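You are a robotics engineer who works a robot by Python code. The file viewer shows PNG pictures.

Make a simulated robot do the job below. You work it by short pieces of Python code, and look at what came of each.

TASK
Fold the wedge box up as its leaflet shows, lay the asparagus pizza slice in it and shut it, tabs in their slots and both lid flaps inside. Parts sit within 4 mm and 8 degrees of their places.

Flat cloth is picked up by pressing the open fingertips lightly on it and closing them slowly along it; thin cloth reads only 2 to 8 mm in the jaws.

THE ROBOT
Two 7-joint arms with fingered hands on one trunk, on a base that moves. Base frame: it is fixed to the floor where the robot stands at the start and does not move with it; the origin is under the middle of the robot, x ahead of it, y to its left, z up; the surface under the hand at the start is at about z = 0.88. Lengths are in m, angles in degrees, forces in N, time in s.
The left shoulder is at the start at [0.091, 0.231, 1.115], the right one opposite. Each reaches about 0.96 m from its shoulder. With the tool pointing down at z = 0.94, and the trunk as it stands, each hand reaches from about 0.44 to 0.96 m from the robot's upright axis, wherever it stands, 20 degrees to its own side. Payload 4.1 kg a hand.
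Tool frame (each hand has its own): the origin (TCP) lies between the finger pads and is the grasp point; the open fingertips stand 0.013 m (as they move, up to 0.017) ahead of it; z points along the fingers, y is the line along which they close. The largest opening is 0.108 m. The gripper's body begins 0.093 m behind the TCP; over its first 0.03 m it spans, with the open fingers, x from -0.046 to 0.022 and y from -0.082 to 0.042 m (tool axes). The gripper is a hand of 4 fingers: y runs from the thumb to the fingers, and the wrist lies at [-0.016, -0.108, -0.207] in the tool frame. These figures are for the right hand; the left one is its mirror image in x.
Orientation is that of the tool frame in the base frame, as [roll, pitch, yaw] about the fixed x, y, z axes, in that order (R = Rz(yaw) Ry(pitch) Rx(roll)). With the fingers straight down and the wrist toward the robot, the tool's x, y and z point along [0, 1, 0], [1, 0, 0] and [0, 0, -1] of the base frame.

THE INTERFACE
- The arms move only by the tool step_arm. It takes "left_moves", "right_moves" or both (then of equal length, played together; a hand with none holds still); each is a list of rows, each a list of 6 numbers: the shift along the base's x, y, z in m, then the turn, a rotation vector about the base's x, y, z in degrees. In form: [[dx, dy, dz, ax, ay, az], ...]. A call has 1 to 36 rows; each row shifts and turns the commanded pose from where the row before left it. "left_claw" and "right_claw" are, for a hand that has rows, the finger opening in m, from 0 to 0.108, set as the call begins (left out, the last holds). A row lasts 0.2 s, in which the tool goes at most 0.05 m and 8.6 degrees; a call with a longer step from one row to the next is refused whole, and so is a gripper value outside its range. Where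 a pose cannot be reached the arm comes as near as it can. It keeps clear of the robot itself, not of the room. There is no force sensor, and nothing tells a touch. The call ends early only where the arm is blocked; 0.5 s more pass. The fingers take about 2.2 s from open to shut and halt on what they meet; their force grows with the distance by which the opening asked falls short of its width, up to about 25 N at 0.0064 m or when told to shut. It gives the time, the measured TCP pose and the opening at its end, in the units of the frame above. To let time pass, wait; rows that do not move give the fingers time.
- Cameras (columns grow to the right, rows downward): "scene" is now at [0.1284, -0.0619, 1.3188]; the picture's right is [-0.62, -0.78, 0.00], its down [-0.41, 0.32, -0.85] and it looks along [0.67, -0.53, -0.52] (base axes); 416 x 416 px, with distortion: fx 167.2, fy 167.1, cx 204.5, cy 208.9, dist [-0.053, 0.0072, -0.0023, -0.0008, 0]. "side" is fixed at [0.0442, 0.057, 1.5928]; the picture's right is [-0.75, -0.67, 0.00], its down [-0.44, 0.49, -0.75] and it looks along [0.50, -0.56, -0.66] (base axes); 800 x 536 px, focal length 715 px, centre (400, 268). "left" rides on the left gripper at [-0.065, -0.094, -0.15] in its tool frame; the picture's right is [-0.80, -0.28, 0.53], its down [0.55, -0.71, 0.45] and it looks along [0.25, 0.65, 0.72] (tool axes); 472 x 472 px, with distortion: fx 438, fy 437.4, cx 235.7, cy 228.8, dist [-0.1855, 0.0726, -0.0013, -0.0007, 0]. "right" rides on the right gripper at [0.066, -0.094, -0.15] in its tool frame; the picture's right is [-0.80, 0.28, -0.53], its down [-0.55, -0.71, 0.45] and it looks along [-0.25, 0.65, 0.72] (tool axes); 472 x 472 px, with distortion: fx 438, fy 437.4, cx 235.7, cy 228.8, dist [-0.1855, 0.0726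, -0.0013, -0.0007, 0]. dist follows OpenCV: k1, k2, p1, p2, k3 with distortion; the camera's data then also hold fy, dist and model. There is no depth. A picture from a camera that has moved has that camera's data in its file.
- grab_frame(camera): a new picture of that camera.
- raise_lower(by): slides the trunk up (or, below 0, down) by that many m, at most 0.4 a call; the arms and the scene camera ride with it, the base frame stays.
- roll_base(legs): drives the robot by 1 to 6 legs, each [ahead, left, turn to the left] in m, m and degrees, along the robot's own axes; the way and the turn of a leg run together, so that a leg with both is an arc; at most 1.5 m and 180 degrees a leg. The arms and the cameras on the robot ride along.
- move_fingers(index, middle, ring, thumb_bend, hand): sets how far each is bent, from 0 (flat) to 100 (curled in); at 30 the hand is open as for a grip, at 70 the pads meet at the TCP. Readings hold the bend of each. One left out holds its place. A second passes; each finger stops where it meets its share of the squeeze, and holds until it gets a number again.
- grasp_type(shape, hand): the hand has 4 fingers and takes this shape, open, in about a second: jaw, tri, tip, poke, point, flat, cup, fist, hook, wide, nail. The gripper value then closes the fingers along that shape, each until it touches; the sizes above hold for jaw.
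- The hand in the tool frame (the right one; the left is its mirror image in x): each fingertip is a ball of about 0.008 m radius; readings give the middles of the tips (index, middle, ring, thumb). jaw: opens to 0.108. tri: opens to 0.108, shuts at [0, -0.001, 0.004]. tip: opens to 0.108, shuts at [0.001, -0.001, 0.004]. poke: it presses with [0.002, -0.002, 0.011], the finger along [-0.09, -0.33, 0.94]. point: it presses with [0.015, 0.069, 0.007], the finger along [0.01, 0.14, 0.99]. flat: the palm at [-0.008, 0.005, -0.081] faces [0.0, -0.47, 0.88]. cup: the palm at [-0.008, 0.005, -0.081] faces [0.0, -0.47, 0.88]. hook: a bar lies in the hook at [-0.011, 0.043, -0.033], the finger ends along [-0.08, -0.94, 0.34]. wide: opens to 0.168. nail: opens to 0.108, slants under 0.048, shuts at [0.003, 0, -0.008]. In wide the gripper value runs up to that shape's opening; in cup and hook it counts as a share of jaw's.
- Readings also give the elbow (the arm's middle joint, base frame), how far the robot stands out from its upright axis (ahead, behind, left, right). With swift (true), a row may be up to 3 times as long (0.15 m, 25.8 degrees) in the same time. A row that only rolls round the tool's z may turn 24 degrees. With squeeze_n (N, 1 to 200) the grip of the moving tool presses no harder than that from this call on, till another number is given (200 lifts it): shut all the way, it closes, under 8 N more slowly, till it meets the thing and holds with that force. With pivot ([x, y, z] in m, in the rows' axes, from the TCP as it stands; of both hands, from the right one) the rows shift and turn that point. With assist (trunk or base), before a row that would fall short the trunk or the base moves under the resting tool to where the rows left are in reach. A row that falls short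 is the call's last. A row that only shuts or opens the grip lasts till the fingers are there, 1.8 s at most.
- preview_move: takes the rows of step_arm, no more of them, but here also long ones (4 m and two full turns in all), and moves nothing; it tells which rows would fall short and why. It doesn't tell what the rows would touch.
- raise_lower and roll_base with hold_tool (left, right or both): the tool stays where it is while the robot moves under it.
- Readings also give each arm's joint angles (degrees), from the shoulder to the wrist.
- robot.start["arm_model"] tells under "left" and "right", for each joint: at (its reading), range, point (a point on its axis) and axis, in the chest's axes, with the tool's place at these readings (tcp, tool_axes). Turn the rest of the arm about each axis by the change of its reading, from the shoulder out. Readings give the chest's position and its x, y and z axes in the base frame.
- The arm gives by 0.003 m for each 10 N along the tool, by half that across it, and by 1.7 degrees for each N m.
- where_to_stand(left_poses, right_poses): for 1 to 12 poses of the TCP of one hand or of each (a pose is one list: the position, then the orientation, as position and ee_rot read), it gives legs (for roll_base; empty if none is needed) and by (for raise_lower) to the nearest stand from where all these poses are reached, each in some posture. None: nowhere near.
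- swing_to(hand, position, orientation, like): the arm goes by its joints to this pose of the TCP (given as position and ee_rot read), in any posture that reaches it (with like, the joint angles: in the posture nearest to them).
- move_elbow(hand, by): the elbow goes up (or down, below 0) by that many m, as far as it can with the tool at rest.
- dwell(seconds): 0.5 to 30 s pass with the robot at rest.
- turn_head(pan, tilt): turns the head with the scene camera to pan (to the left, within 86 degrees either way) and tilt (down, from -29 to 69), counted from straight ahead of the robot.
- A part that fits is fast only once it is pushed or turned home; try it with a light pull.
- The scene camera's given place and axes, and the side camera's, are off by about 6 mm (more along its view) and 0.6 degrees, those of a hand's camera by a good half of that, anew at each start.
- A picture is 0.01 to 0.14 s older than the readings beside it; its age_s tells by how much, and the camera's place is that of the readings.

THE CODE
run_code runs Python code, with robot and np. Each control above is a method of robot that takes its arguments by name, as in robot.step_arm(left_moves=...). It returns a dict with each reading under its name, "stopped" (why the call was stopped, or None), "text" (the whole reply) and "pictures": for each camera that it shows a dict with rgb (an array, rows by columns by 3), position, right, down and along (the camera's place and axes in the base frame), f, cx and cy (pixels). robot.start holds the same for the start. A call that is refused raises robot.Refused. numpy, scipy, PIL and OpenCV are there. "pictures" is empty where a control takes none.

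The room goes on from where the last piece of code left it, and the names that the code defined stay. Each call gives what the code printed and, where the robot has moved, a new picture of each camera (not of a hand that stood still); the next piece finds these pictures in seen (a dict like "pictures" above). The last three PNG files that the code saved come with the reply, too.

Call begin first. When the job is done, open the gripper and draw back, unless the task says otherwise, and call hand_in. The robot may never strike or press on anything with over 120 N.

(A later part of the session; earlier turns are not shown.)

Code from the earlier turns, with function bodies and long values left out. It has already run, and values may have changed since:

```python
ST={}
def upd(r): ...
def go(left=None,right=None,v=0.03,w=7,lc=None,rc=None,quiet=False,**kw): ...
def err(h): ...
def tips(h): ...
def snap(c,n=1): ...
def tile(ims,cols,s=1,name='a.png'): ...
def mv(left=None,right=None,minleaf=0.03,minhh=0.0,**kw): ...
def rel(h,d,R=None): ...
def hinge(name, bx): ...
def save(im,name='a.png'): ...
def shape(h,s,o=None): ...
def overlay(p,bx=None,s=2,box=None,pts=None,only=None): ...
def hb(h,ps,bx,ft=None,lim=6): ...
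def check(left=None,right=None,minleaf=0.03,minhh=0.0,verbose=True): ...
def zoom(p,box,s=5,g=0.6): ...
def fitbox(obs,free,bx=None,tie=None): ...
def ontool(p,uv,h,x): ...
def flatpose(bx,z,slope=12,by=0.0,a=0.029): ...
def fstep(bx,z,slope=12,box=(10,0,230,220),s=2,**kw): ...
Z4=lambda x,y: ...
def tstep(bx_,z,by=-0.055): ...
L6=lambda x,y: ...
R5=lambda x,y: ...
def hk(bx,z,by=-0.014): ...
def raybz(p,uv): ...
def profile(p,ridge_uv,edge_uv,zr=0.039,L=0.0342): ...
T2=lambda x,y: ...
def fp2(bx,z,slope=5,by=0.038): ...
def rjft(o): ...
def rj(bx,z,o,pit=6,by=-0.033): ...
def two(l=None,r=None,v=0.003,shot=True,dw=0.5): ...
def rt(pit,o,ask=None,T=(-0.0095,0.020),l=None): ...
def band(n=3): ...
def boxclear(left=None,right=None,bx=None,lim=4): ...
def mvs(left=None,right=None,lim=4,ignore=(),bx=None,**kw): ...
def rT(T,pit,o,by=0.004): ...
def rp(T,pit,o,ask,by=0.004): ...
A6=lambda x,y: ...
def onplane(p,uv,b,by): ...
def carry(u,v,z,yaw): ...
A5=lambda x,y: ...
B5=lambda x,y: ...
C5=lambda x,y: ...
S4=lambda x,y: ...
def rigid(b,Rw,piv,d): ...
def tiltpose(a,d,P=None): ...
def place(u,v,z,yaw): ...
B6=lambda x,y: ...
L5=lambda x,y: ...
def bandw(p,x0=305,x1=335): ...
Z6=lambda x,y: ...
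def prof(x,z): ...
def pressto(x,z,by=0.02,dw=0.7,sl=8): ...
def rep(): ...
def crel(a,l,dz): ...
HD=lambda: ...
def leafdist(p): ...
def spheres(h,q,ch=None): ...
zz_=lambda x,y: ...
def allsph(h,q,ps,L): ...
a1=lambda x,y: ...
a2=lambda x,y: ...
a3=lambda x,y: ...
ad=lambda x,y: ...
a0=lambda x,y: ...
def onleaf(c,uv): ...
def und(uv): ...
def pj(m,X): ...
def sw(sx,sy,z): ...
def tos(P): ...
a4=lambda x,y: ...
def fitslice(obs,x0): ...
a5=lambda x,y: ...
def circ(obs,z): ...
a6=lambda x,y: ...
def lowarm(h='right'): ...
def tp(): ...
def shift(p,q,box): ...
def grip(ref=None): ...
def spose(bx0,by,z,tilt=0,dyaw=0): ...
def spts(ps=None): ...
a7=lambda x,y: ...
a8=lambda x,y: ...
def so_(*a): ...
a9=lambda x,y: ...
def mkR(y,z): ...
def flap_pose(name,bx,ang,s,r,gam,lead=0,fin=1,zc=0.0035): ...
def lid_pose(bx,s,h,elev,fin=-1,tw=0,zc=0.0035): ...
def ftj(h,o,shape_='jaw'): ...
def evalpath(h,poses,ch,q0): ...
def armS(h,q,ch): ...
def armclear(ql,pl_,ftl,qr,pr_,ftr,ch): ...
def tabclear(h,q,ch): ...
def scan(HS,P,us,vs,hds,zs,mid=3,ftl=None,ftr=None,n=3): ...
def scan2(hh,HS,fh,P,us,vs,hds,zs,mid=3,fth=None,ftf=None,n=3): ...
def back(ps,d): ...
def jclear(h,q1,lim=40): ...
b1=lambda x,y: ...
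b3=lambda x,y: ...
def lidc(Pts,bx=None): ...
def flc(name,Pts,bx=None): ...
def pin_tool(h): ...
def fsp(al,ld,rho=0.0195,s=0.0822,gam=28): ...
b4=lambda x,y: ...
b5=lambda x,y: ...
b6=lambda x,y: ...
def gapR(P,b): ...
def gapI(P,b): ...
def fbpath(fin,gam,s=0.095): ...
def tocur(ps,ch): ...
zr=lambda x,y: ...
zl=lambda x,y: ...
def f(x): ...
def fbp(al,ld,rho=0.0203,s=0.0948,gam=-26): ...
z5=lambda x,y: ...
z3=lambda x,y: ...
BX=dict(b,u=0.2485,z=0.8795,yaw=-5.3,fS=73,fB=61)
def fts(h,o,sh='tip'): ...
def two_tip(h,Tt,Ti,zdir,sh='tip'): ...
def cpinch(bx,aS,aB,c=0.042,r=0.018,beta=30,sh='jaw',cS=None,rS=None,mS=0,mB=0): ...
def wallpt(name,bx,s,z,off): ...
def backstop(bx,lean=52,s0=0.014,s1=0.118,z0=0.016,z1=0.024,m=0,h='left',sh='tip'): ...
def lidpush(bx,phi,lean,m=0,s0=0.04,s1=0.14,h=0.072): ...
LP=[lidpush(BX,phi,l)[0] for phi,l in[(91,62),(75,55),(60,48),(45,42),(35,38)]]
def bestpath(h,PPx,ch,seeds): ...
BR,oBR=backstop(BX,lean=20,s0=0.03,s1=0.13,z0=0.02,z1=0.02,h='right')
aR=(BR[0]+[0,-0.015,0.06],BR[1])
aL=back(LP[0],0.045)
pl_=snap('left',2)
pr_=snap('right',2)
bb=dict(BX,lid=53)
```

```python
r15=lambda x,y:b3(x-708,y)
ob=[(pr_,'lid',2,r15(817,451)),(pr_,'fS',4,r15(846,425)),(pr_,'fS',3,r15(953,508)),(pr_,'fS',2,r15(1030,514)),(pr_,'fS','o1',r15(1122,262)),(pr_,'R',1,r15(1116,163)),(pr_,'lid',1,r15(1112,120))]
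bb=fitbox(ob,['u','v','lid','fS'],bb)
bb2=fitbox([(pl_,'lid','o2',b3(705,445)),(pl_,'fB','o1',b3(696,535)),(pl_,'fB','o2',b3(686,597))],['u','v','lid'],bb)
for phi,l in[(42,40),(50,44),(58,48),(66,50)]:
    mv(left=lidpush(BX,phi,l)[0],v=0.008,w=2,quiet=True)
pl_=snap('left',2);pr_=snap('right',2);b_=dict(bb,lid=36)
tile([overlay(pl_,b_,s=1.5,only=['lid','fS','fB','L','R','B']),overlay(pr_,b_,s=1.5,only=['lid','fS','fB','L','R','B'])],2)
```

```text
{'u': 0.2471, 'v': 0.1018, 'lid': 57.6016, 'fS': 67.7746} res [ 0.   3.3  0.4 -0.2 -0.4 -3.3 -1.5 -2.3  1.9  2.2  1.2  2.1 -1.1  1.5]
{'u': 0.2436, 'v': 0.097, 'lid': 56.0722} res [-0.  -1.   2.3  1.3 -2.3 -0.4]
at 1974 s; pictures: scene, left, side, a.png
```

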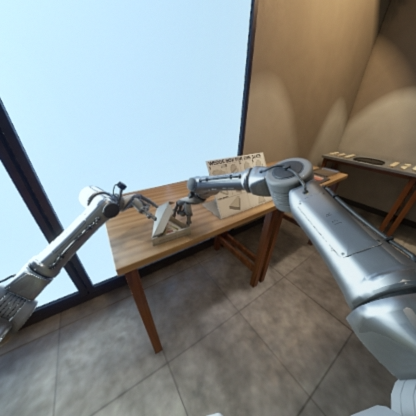

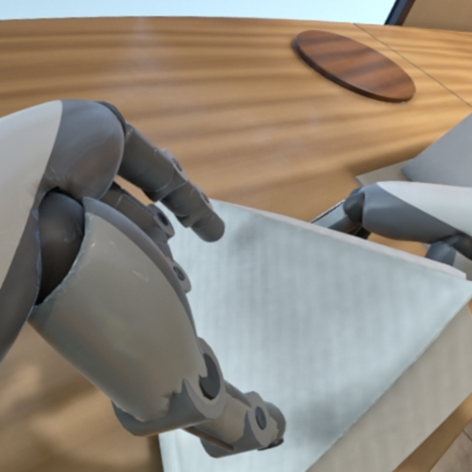

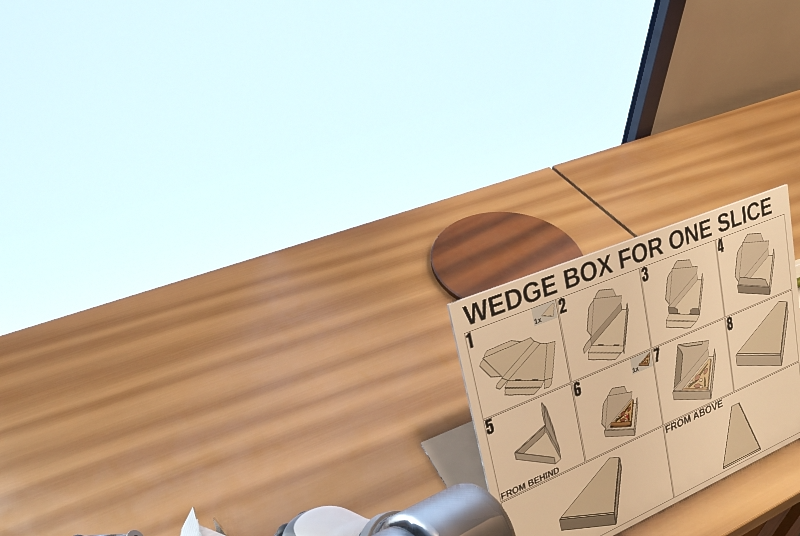

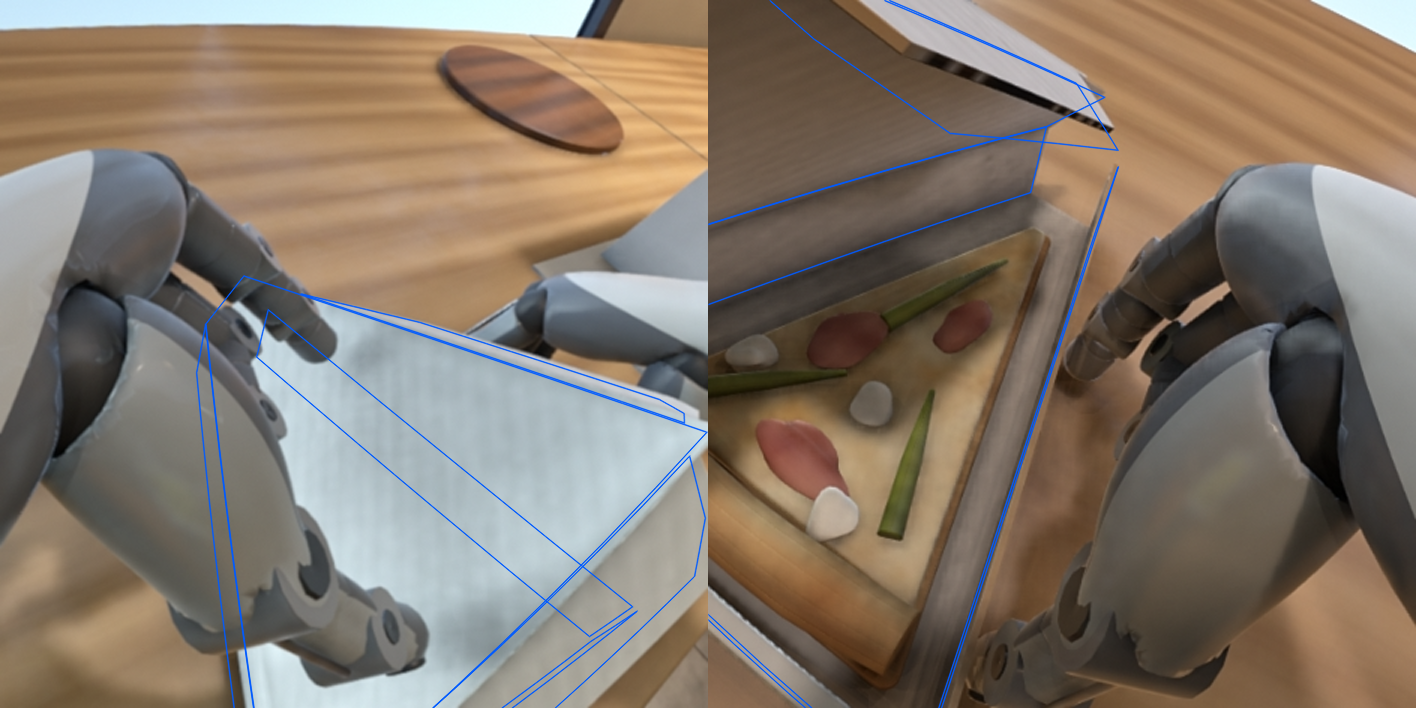

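```python
BX=dict(BX,u=0.247,v=0.1012,lid=32,fS=70)
BS,oBS=backstop(BX,m=0.012)
mvs(right=rel('right',[0,-0.03,0]),lim=-2,quiet=True)
mvs(right=rel('right',[-0.01,-0.02,0.12]),left=(lidpush(BX,85,52)[0][0]+[0,0.03,0],BS[1]),lim=3)
shape('right','jaw',0.08)
mvs(left=(BS[0]+[0.003,0.008,0.03],BS[1]),lim=6,quiet=True)
mvs(left=BS,lim=6)
CP,oCP=cpinch(BX,70,61,beta=40);aP=back(CP,0.07);print(oCP,CP[0],aP[0],boxclear(None,aP,BX,15));check(right=aP)
```

```text
left at [0.3411 0.1804 0.9917] err mm [-1.  -2.6 -0.2] deg [0.1 0.3 0.2] bend [38.0, 93.0, 95.0, 40.0] elb [0.09 0.62 0.97] q [ 46  42 -25  99  62 -56  64]
right at [ 0.3115 -0.0237  1.0235] err mm [ 0.3 -1.6 -0.4] deg [0.1 0.1 0.2] bend [38.0, 93.0, 95.0, 40.0] elb [-0.12 -0.11  1.26] q [103  38 -98  56 137 -47  -1]
left at [0.3267 0.1794 0.9053] err mm [ 1.6 -1.   1. ] deg [-0.1 -0.1  0.3] bend [38.0, 93.0, 95.0, 40.0] elb [0.06 0.63 0.91] q [ 39  39 -27  99  57 -50  61]
0.05830560713260772 [0.2823 0.086  1.0239] [0.2814 0.1108 1.0893] {}
check ok leaf 0.105 hh 0.097 ik 0.0 {'right': [143, 1, -146, 78, 118, -53, 95]}
at 1982 s; pictures: scene, right, left, side
```

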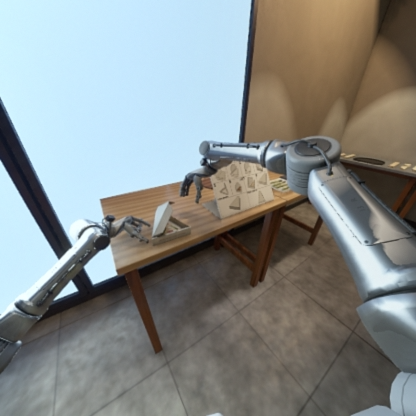

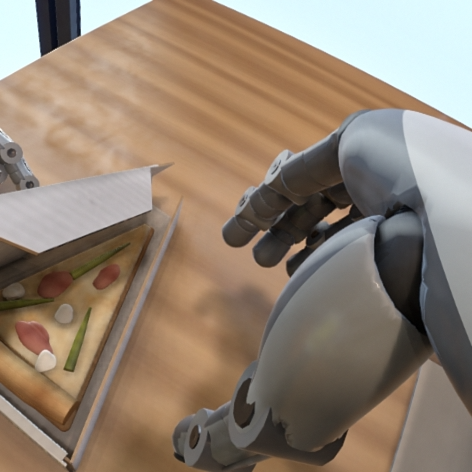

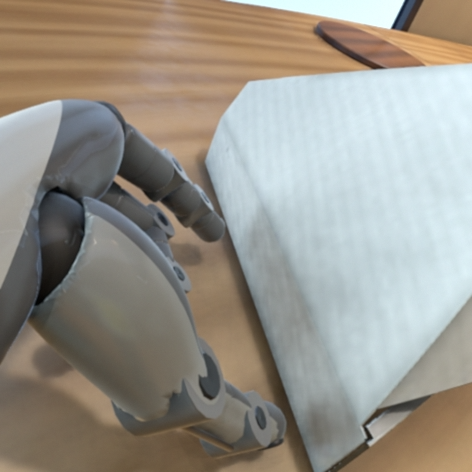

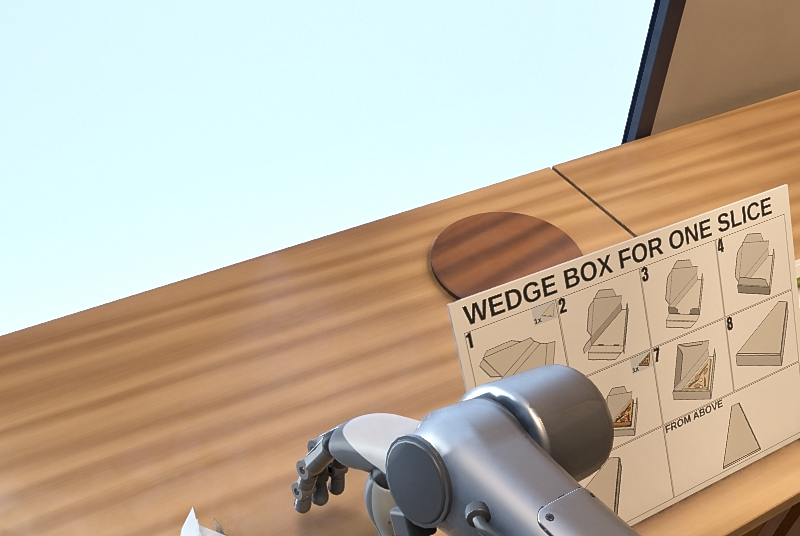

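```python
mvs(right=(aP[0]+[0,-0.03,0.0],aP[1]),lim=15)
mvs(right=back(CP,0.05),lim=10)
print(tabclear('left',np.array(ST['left_joint angles']),None))
pl_=snap('left',2);pr_=snap('right',2)
save(overlay(pr_,BX,s=3,only=['lid','fS','fB','L','R','B','s']))
save(overlay(pl_,BX,s=3,only=['lid','fS','fB','L','B','s'],box=(170,40,472,472)),'b.png')
```

```text
right at [0.2812 0.0802 1.0897] err mm [-0.2 -0.6  0.4] deg [ 0.3 -0.2  0.3] bend [40.0, 41.0, 40.0, 42.0] elb [-0.09  0.01  1.31] q [ 118   23 -102   82   73  -88   98]
right at [0.2819 0.1027 1.0695] err mm [ 0.3 -1.1 -1.1] deg [ 0.3 -0.2  0.3] bend [40.0, 40.0, 40.0, 42.0] elb [-0.08  0.03  1.3 ] q [ 117   20 -102   82   72  -89  100]
0.06747728447896996
at 1987 s; pictures: scene, right, side, a.png, b.png
```

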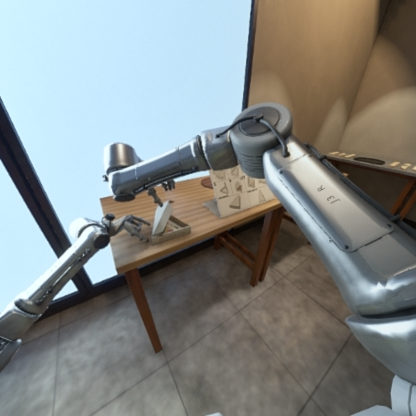

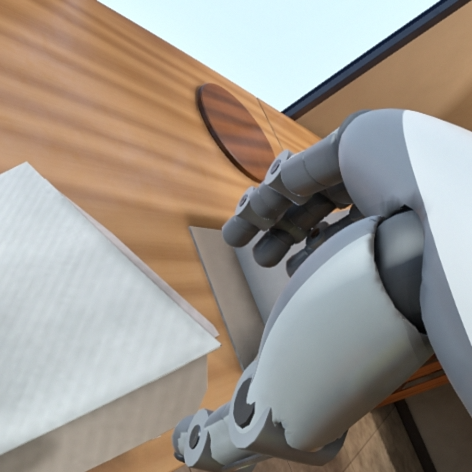

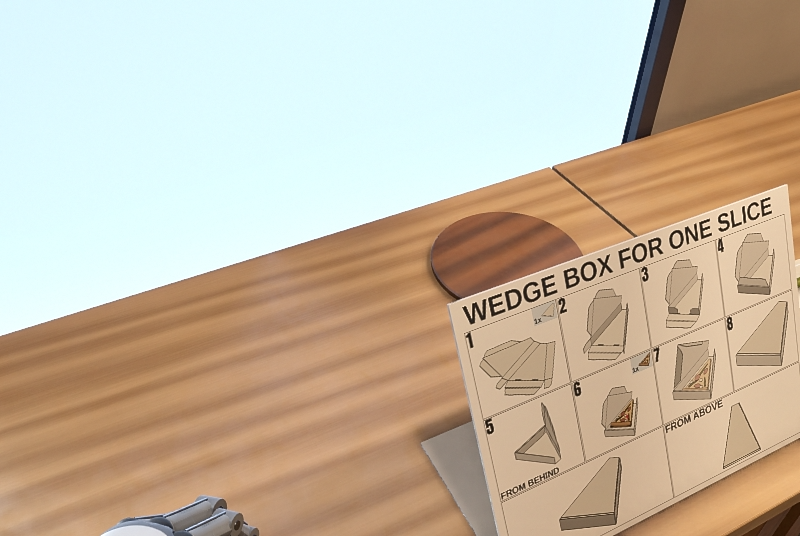

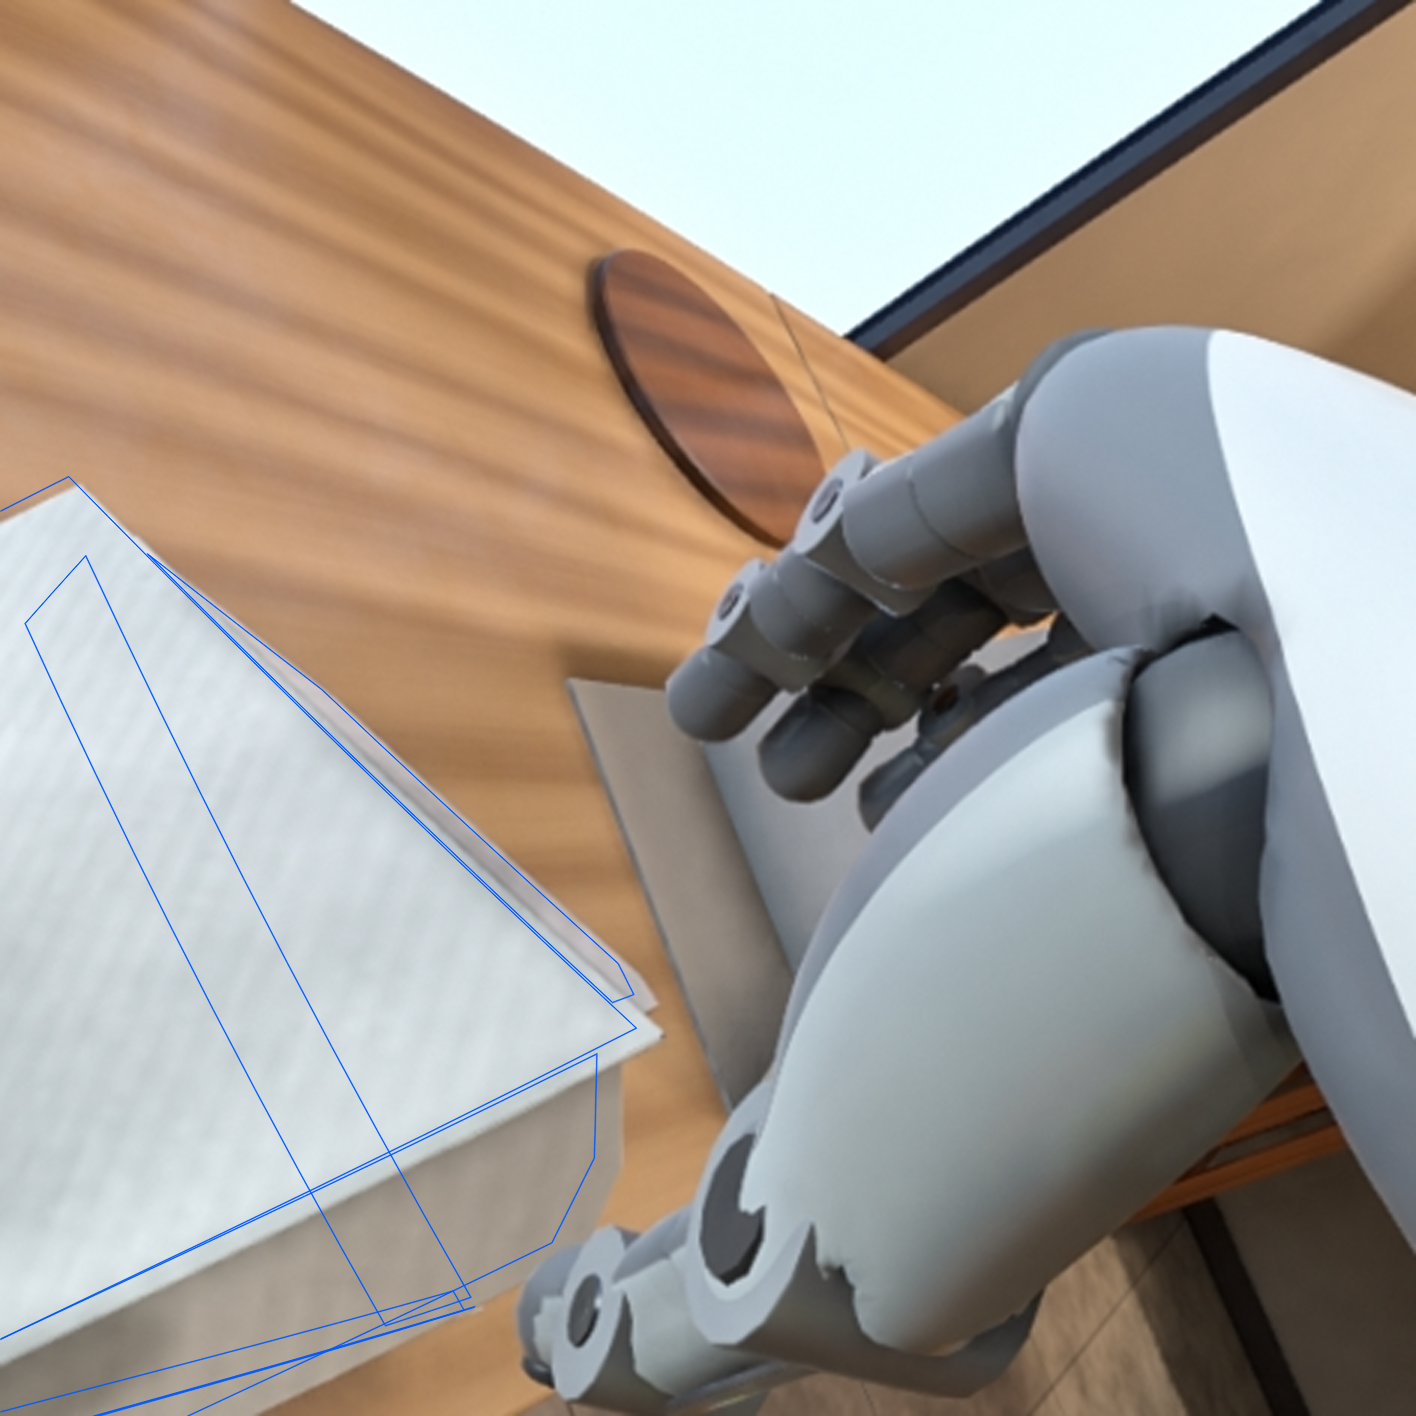

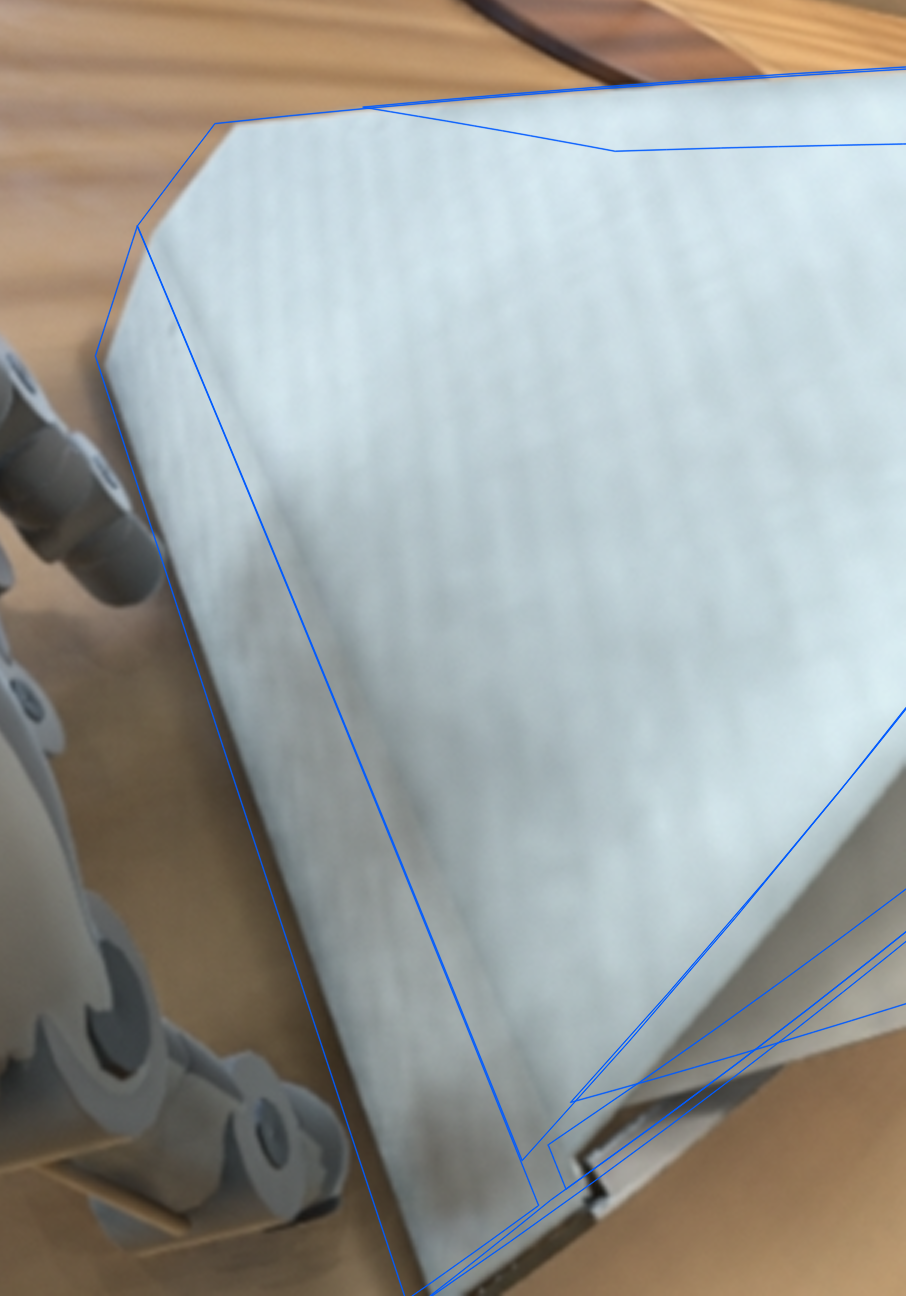

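```python
zl=lambda x,y:((x+.5)/3-.5+170,(y+.5)/3-.5+40)
obL=[(pl_,'lid','o1',zl(236,125)),(pl_,'L','o1',zl(153,238)),(pl_,'L','o0',zl(107,360)),(pl_,'fB','o4',zl(622,1103)),(pl_,'lid','o3',zl(575,1160)),(pl_,'s','o0',zl(597,1214))]
bL=fitbox(obL,['u','v','yaw'],BX);bL2=fitbox(obL,['u','v','z','yaw','lid'],BX)
obR=[(pr_,'lid','o1',a7(77,486)),(pr_,'lid','o2',a7(662,1031)),(pr_,'fB','o1',a7(621,1168)),(pr_,'fS','o3',a7(657,1004)),(pr_,'fS','o2',a7(640,974))]
bR=fitbox(obR,['u','v','lid','fS','fB'],BX)
for bb in(BX,bL,bL2):
    o,a,out,n=hinge('L',bb);print(np.round((tips('left')[[3,0]]-o)@-n*1000,1),np.round((tips('left')[[3,0]]-o)@out*1000,1))
```

```text
{'u': 0.2431, 'v': 0.0972, 'yaw': -5.3133} res [-0.8  0.4  0.2 -1.9  1.2  0.7 -1.   5.6 -5.7  2.5  6.5 -7.8]
{'u': 0.2432, 'v': 0.0974, 'z': 0.8796, 'yaw': -5.2649, 'lid': 34.4981} res [-0.2  1.2 -0.3 -2.1  0.7  0.5 -0.7  5.7 -5.7  2.4  6.3 -7.8]
{'u': 0.2434, 'v': 0.0962, 'lid': 31.0581, 'fS': 74.3872, 'fB': 65.4181} res [ 2.5 -0.2 -1.5  0.9 -0.5  0.2  0.3 -0.7 -0.5  0.2]
[19.4 20.3] [17.4 25. ]
[24.7 25.6] [17.4 25. ]
[24.5 25.3] [17.3 24.9]
at 1987 s; pictures: none, as the robot has not moved
```

```python
BX=dict(BX,u=0.2432,v=0.0968,lid=31.5,fS=72,fB=63)
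p_before=pl_
BS,oBS=backstop(BX,m=0.004,s0=0.016,s1=0.116)
mv(left=BS,v=0.006,quiet=True)
BS,oBS=backstop(BX,m=-0.0005,s0=0.016,s1=0.116)
mv(left=BS,v=0.003)
o,a,out,n=hinge('L',BX);print(np.round((tips('left')[[3,0]]-o)@-n*1000,1),np.round((tips('left')[[3,0]]-o)@out*1000,1))
pl_=snap('left',2);pr2=snap('right',2)
save(overlay(pl_,BX,s=3,only=['lid','fS','fB','L','B','s'],box=(130,40,472,472)),'b.png')
tile([zoom(pr_,(150,290,260,400),5,1),zoom(pr2,(150,290,260,400),5,1)],2)
```

```text
left at [0.3177 0.1628 0.9036] err mm [ 1.4 -1.9 -0.6] deg [-0.   0.1  0.3] bend [39.0, 93.0, 95.0, 40.0] elb [0.06 0.61 0.91] q [ 40  37 -28 100  54 -51  64]
[6.3 7.2] [15.5 23.1]
at 1989 s; pictures: scene, left, side, b.png, a.png
```

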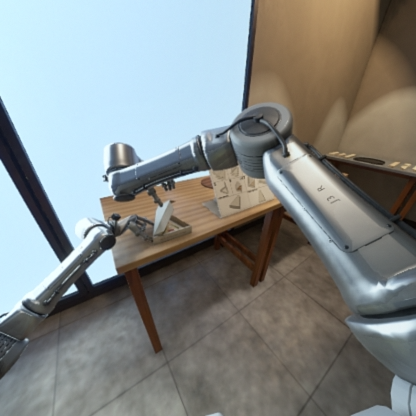

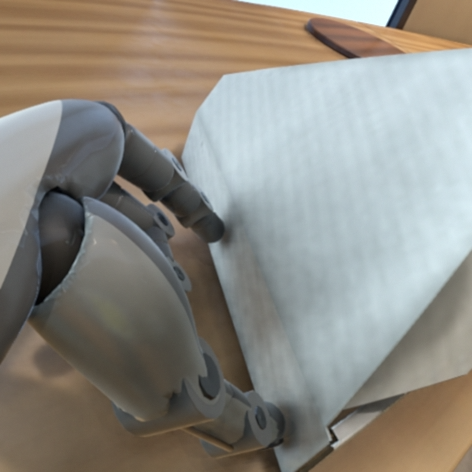

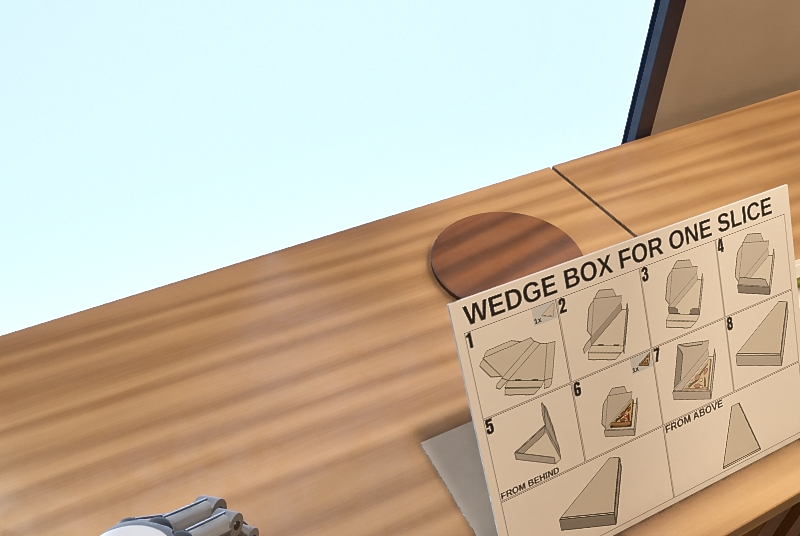

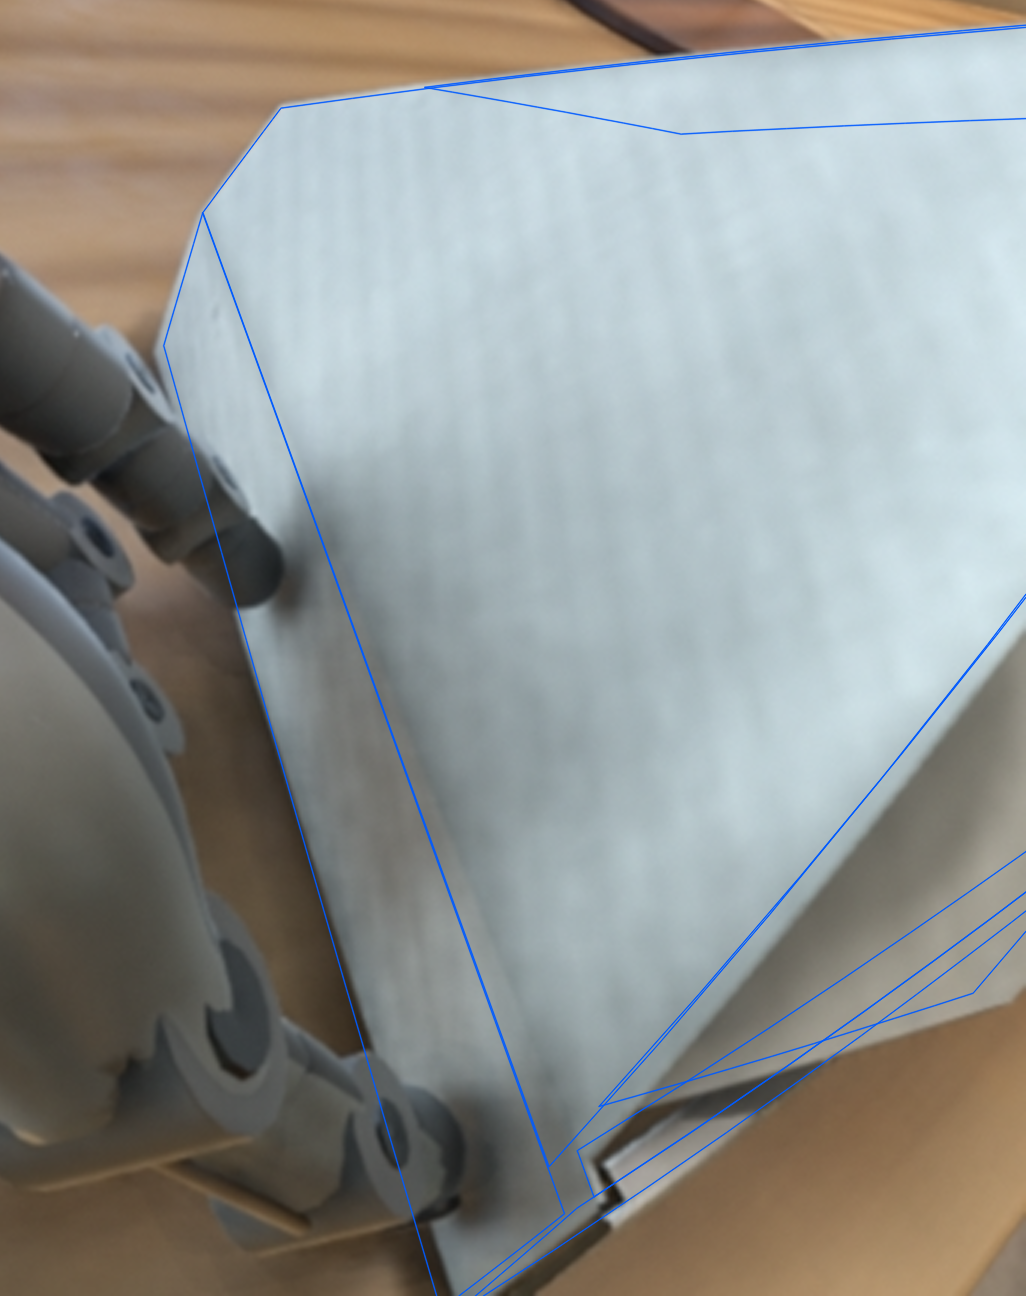

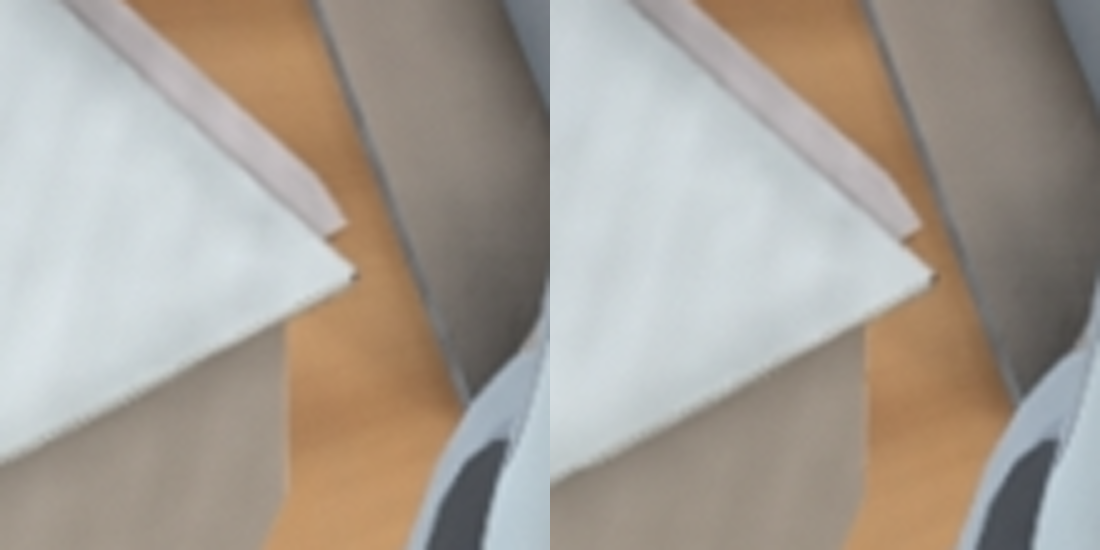

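```python
nL=hinge('L',BX)[3]
mv(left=rel('left',nL*0.0025),v=0.002)
pl_=snap('left',2);pr2=snap('right',2)
save(overlay(pl_,BX,s=3,only=['lid','fS','fB','L','B','s'],box=(130,40,472,472)),'b.png')
save(overlay(pr2,BX,s=4,only=['lid','fS','fB'],box=(0,140,300,472)))
```

```text
left at [0.3165 0.1596 0.9029] err mm [ 1.2 -2.8 -1.3] deg [-0.   0.1  0.3] bend [39.0, 93.0, 95.0, 40.0] elb [0.06 0.62 0.9 ] q [ 40  37 -28 100  54 -51  64]
at 1990 s; pictures: scene, side, b.png, a.png
```

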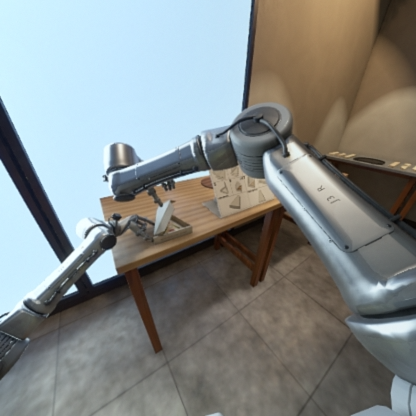

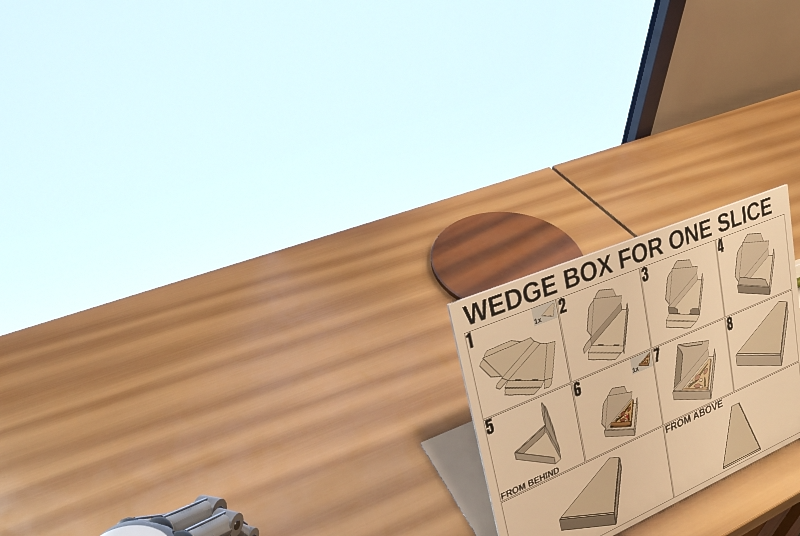

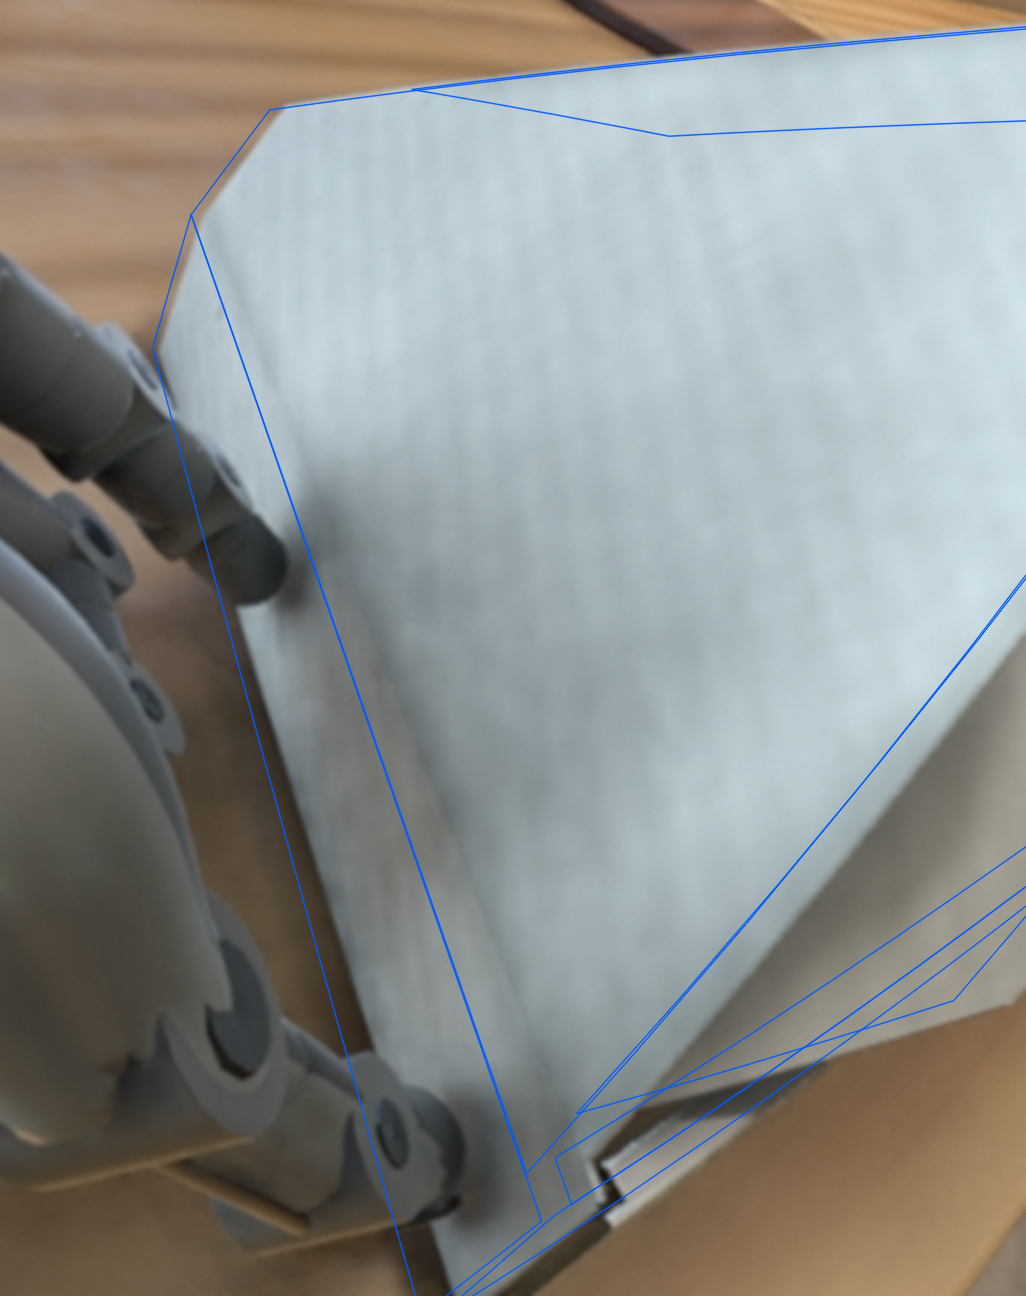

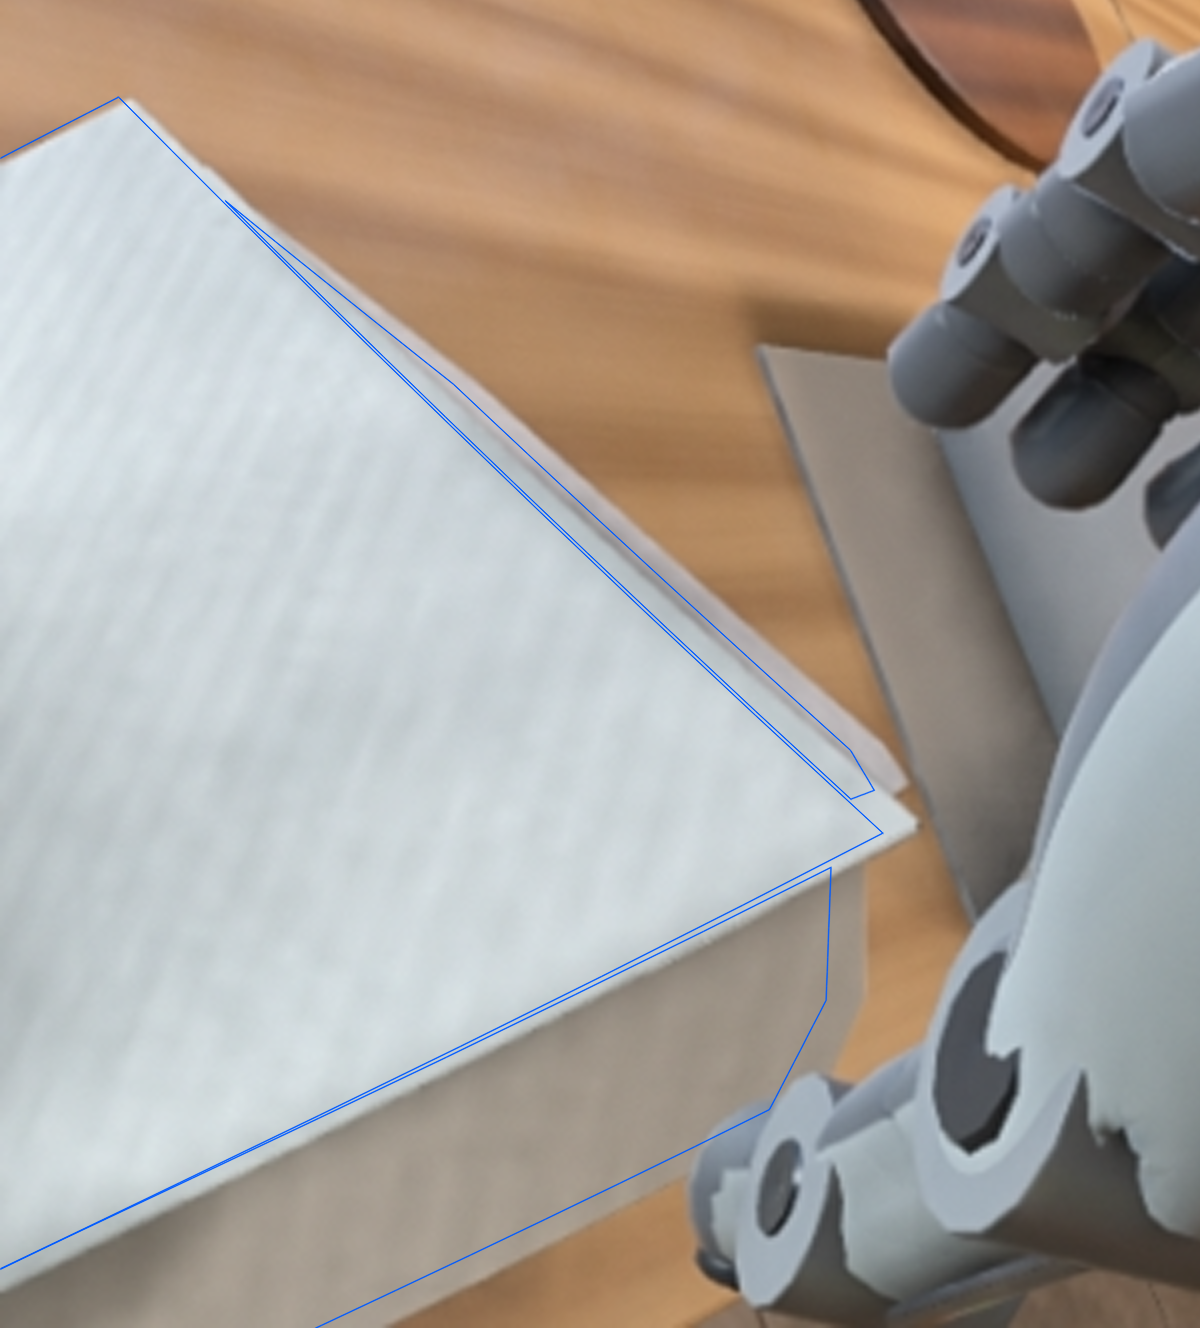

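```python
z4=lambda x,y:((x+.5)/4-.5,(y+.5)/4-.5+140);zl=lambda x,y:((x+.5)/3-.5+130,(y+.5)/3-.5+40)
obR=[(pr2,'lid','o1',z4(130,99)),(pr2,'lid','o2',z4(918,823)),(pr2,'fB','o1',z4(865,995)),(pr2,'fS','o3',z4(906,784)),(pr2,'fS','o2',z4(884,745))]
obL=[(pl_,'lid','o1',zl(284,104)),(pl_,'L','o1',zl(203,215)),(pl_,'L','o0',zl(158,352)),(pl_,'fB','o4',zl(641,1107)),(pl_,'fB','o3',zl(1012,1003))]
bL=fitbox(obL,['u','v','yaw','fB'],BX)
bj=fitbox(obL+obR,['u','v','yaw','lid','fS','fB'],BX)
bR=fitbox(obR,['u','v','lid','fS','fB'],bj)
BX=dict(bR)
CP,oCP=cpinch(BX,BX['fS'],BX['fB'],beta=40);print(oCP)
print(hb('right',CP,BX,lim=6))
mv(right=back(CP,0.03),v=0.015,quiet=True)
mv(right=CP,v=0.006)
print(flc('fS',tips('right')[[0,1]]),flc('fB',tips('right')[[3]]))
pr3=snap('right',2)
save(overlay(pr3,BX,s=3.2,only=['lid','fS','fB'],box=(0,100,400,472)))
```

```text
{'u': 0.2418, 'v': 0.0891, 'yaw': -4.2895, 'fB': 58.4636} res [-1.   0.9 -0.4  0.1  1.6 -1.4 -0.5  0.8  0.6 -0.8]
{'u': 0.2418, 'v': 0.089, 'yaw': -4.2368, 'lid': 31.0304, 'fS': 75.5283, 'fB': 59.4406} res [-1.4  0.7 -0.6  0.1  1.4 -1.4 -0.4  0.9  0.2 -1.9  0.6 -0.3 -0.7 -0.   1.2  2.7  0.8 -0.8 -1.2 -0. ]
{'u': 0.2414, 'v': 0.0891, 'lid': 30.8442, 'fS': 75.3344, 'fB': 68.0493} res [ 0.5  0.  -0.6  0.4 -0.1  0.   1.  -0.6 -0.8  0.2]
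0.0559328977709938
{}
right at [0.2765 0.0727 1.0226] err mm [-1.2 -2.8 -1.4] deg [-0.1 -0.2  0. ] bend [40.0, 40.0, 40.0, 42.0] elb [-0.08  0.    1.28] q [ 113   23 -106   86   67  -87  104]
[[41.4 31.  40.4]
 [28.3 43.8 46.7]] [[108.4  29.6  32.7]]
at 1993 s; pictures: scene, right, side, a.png
```

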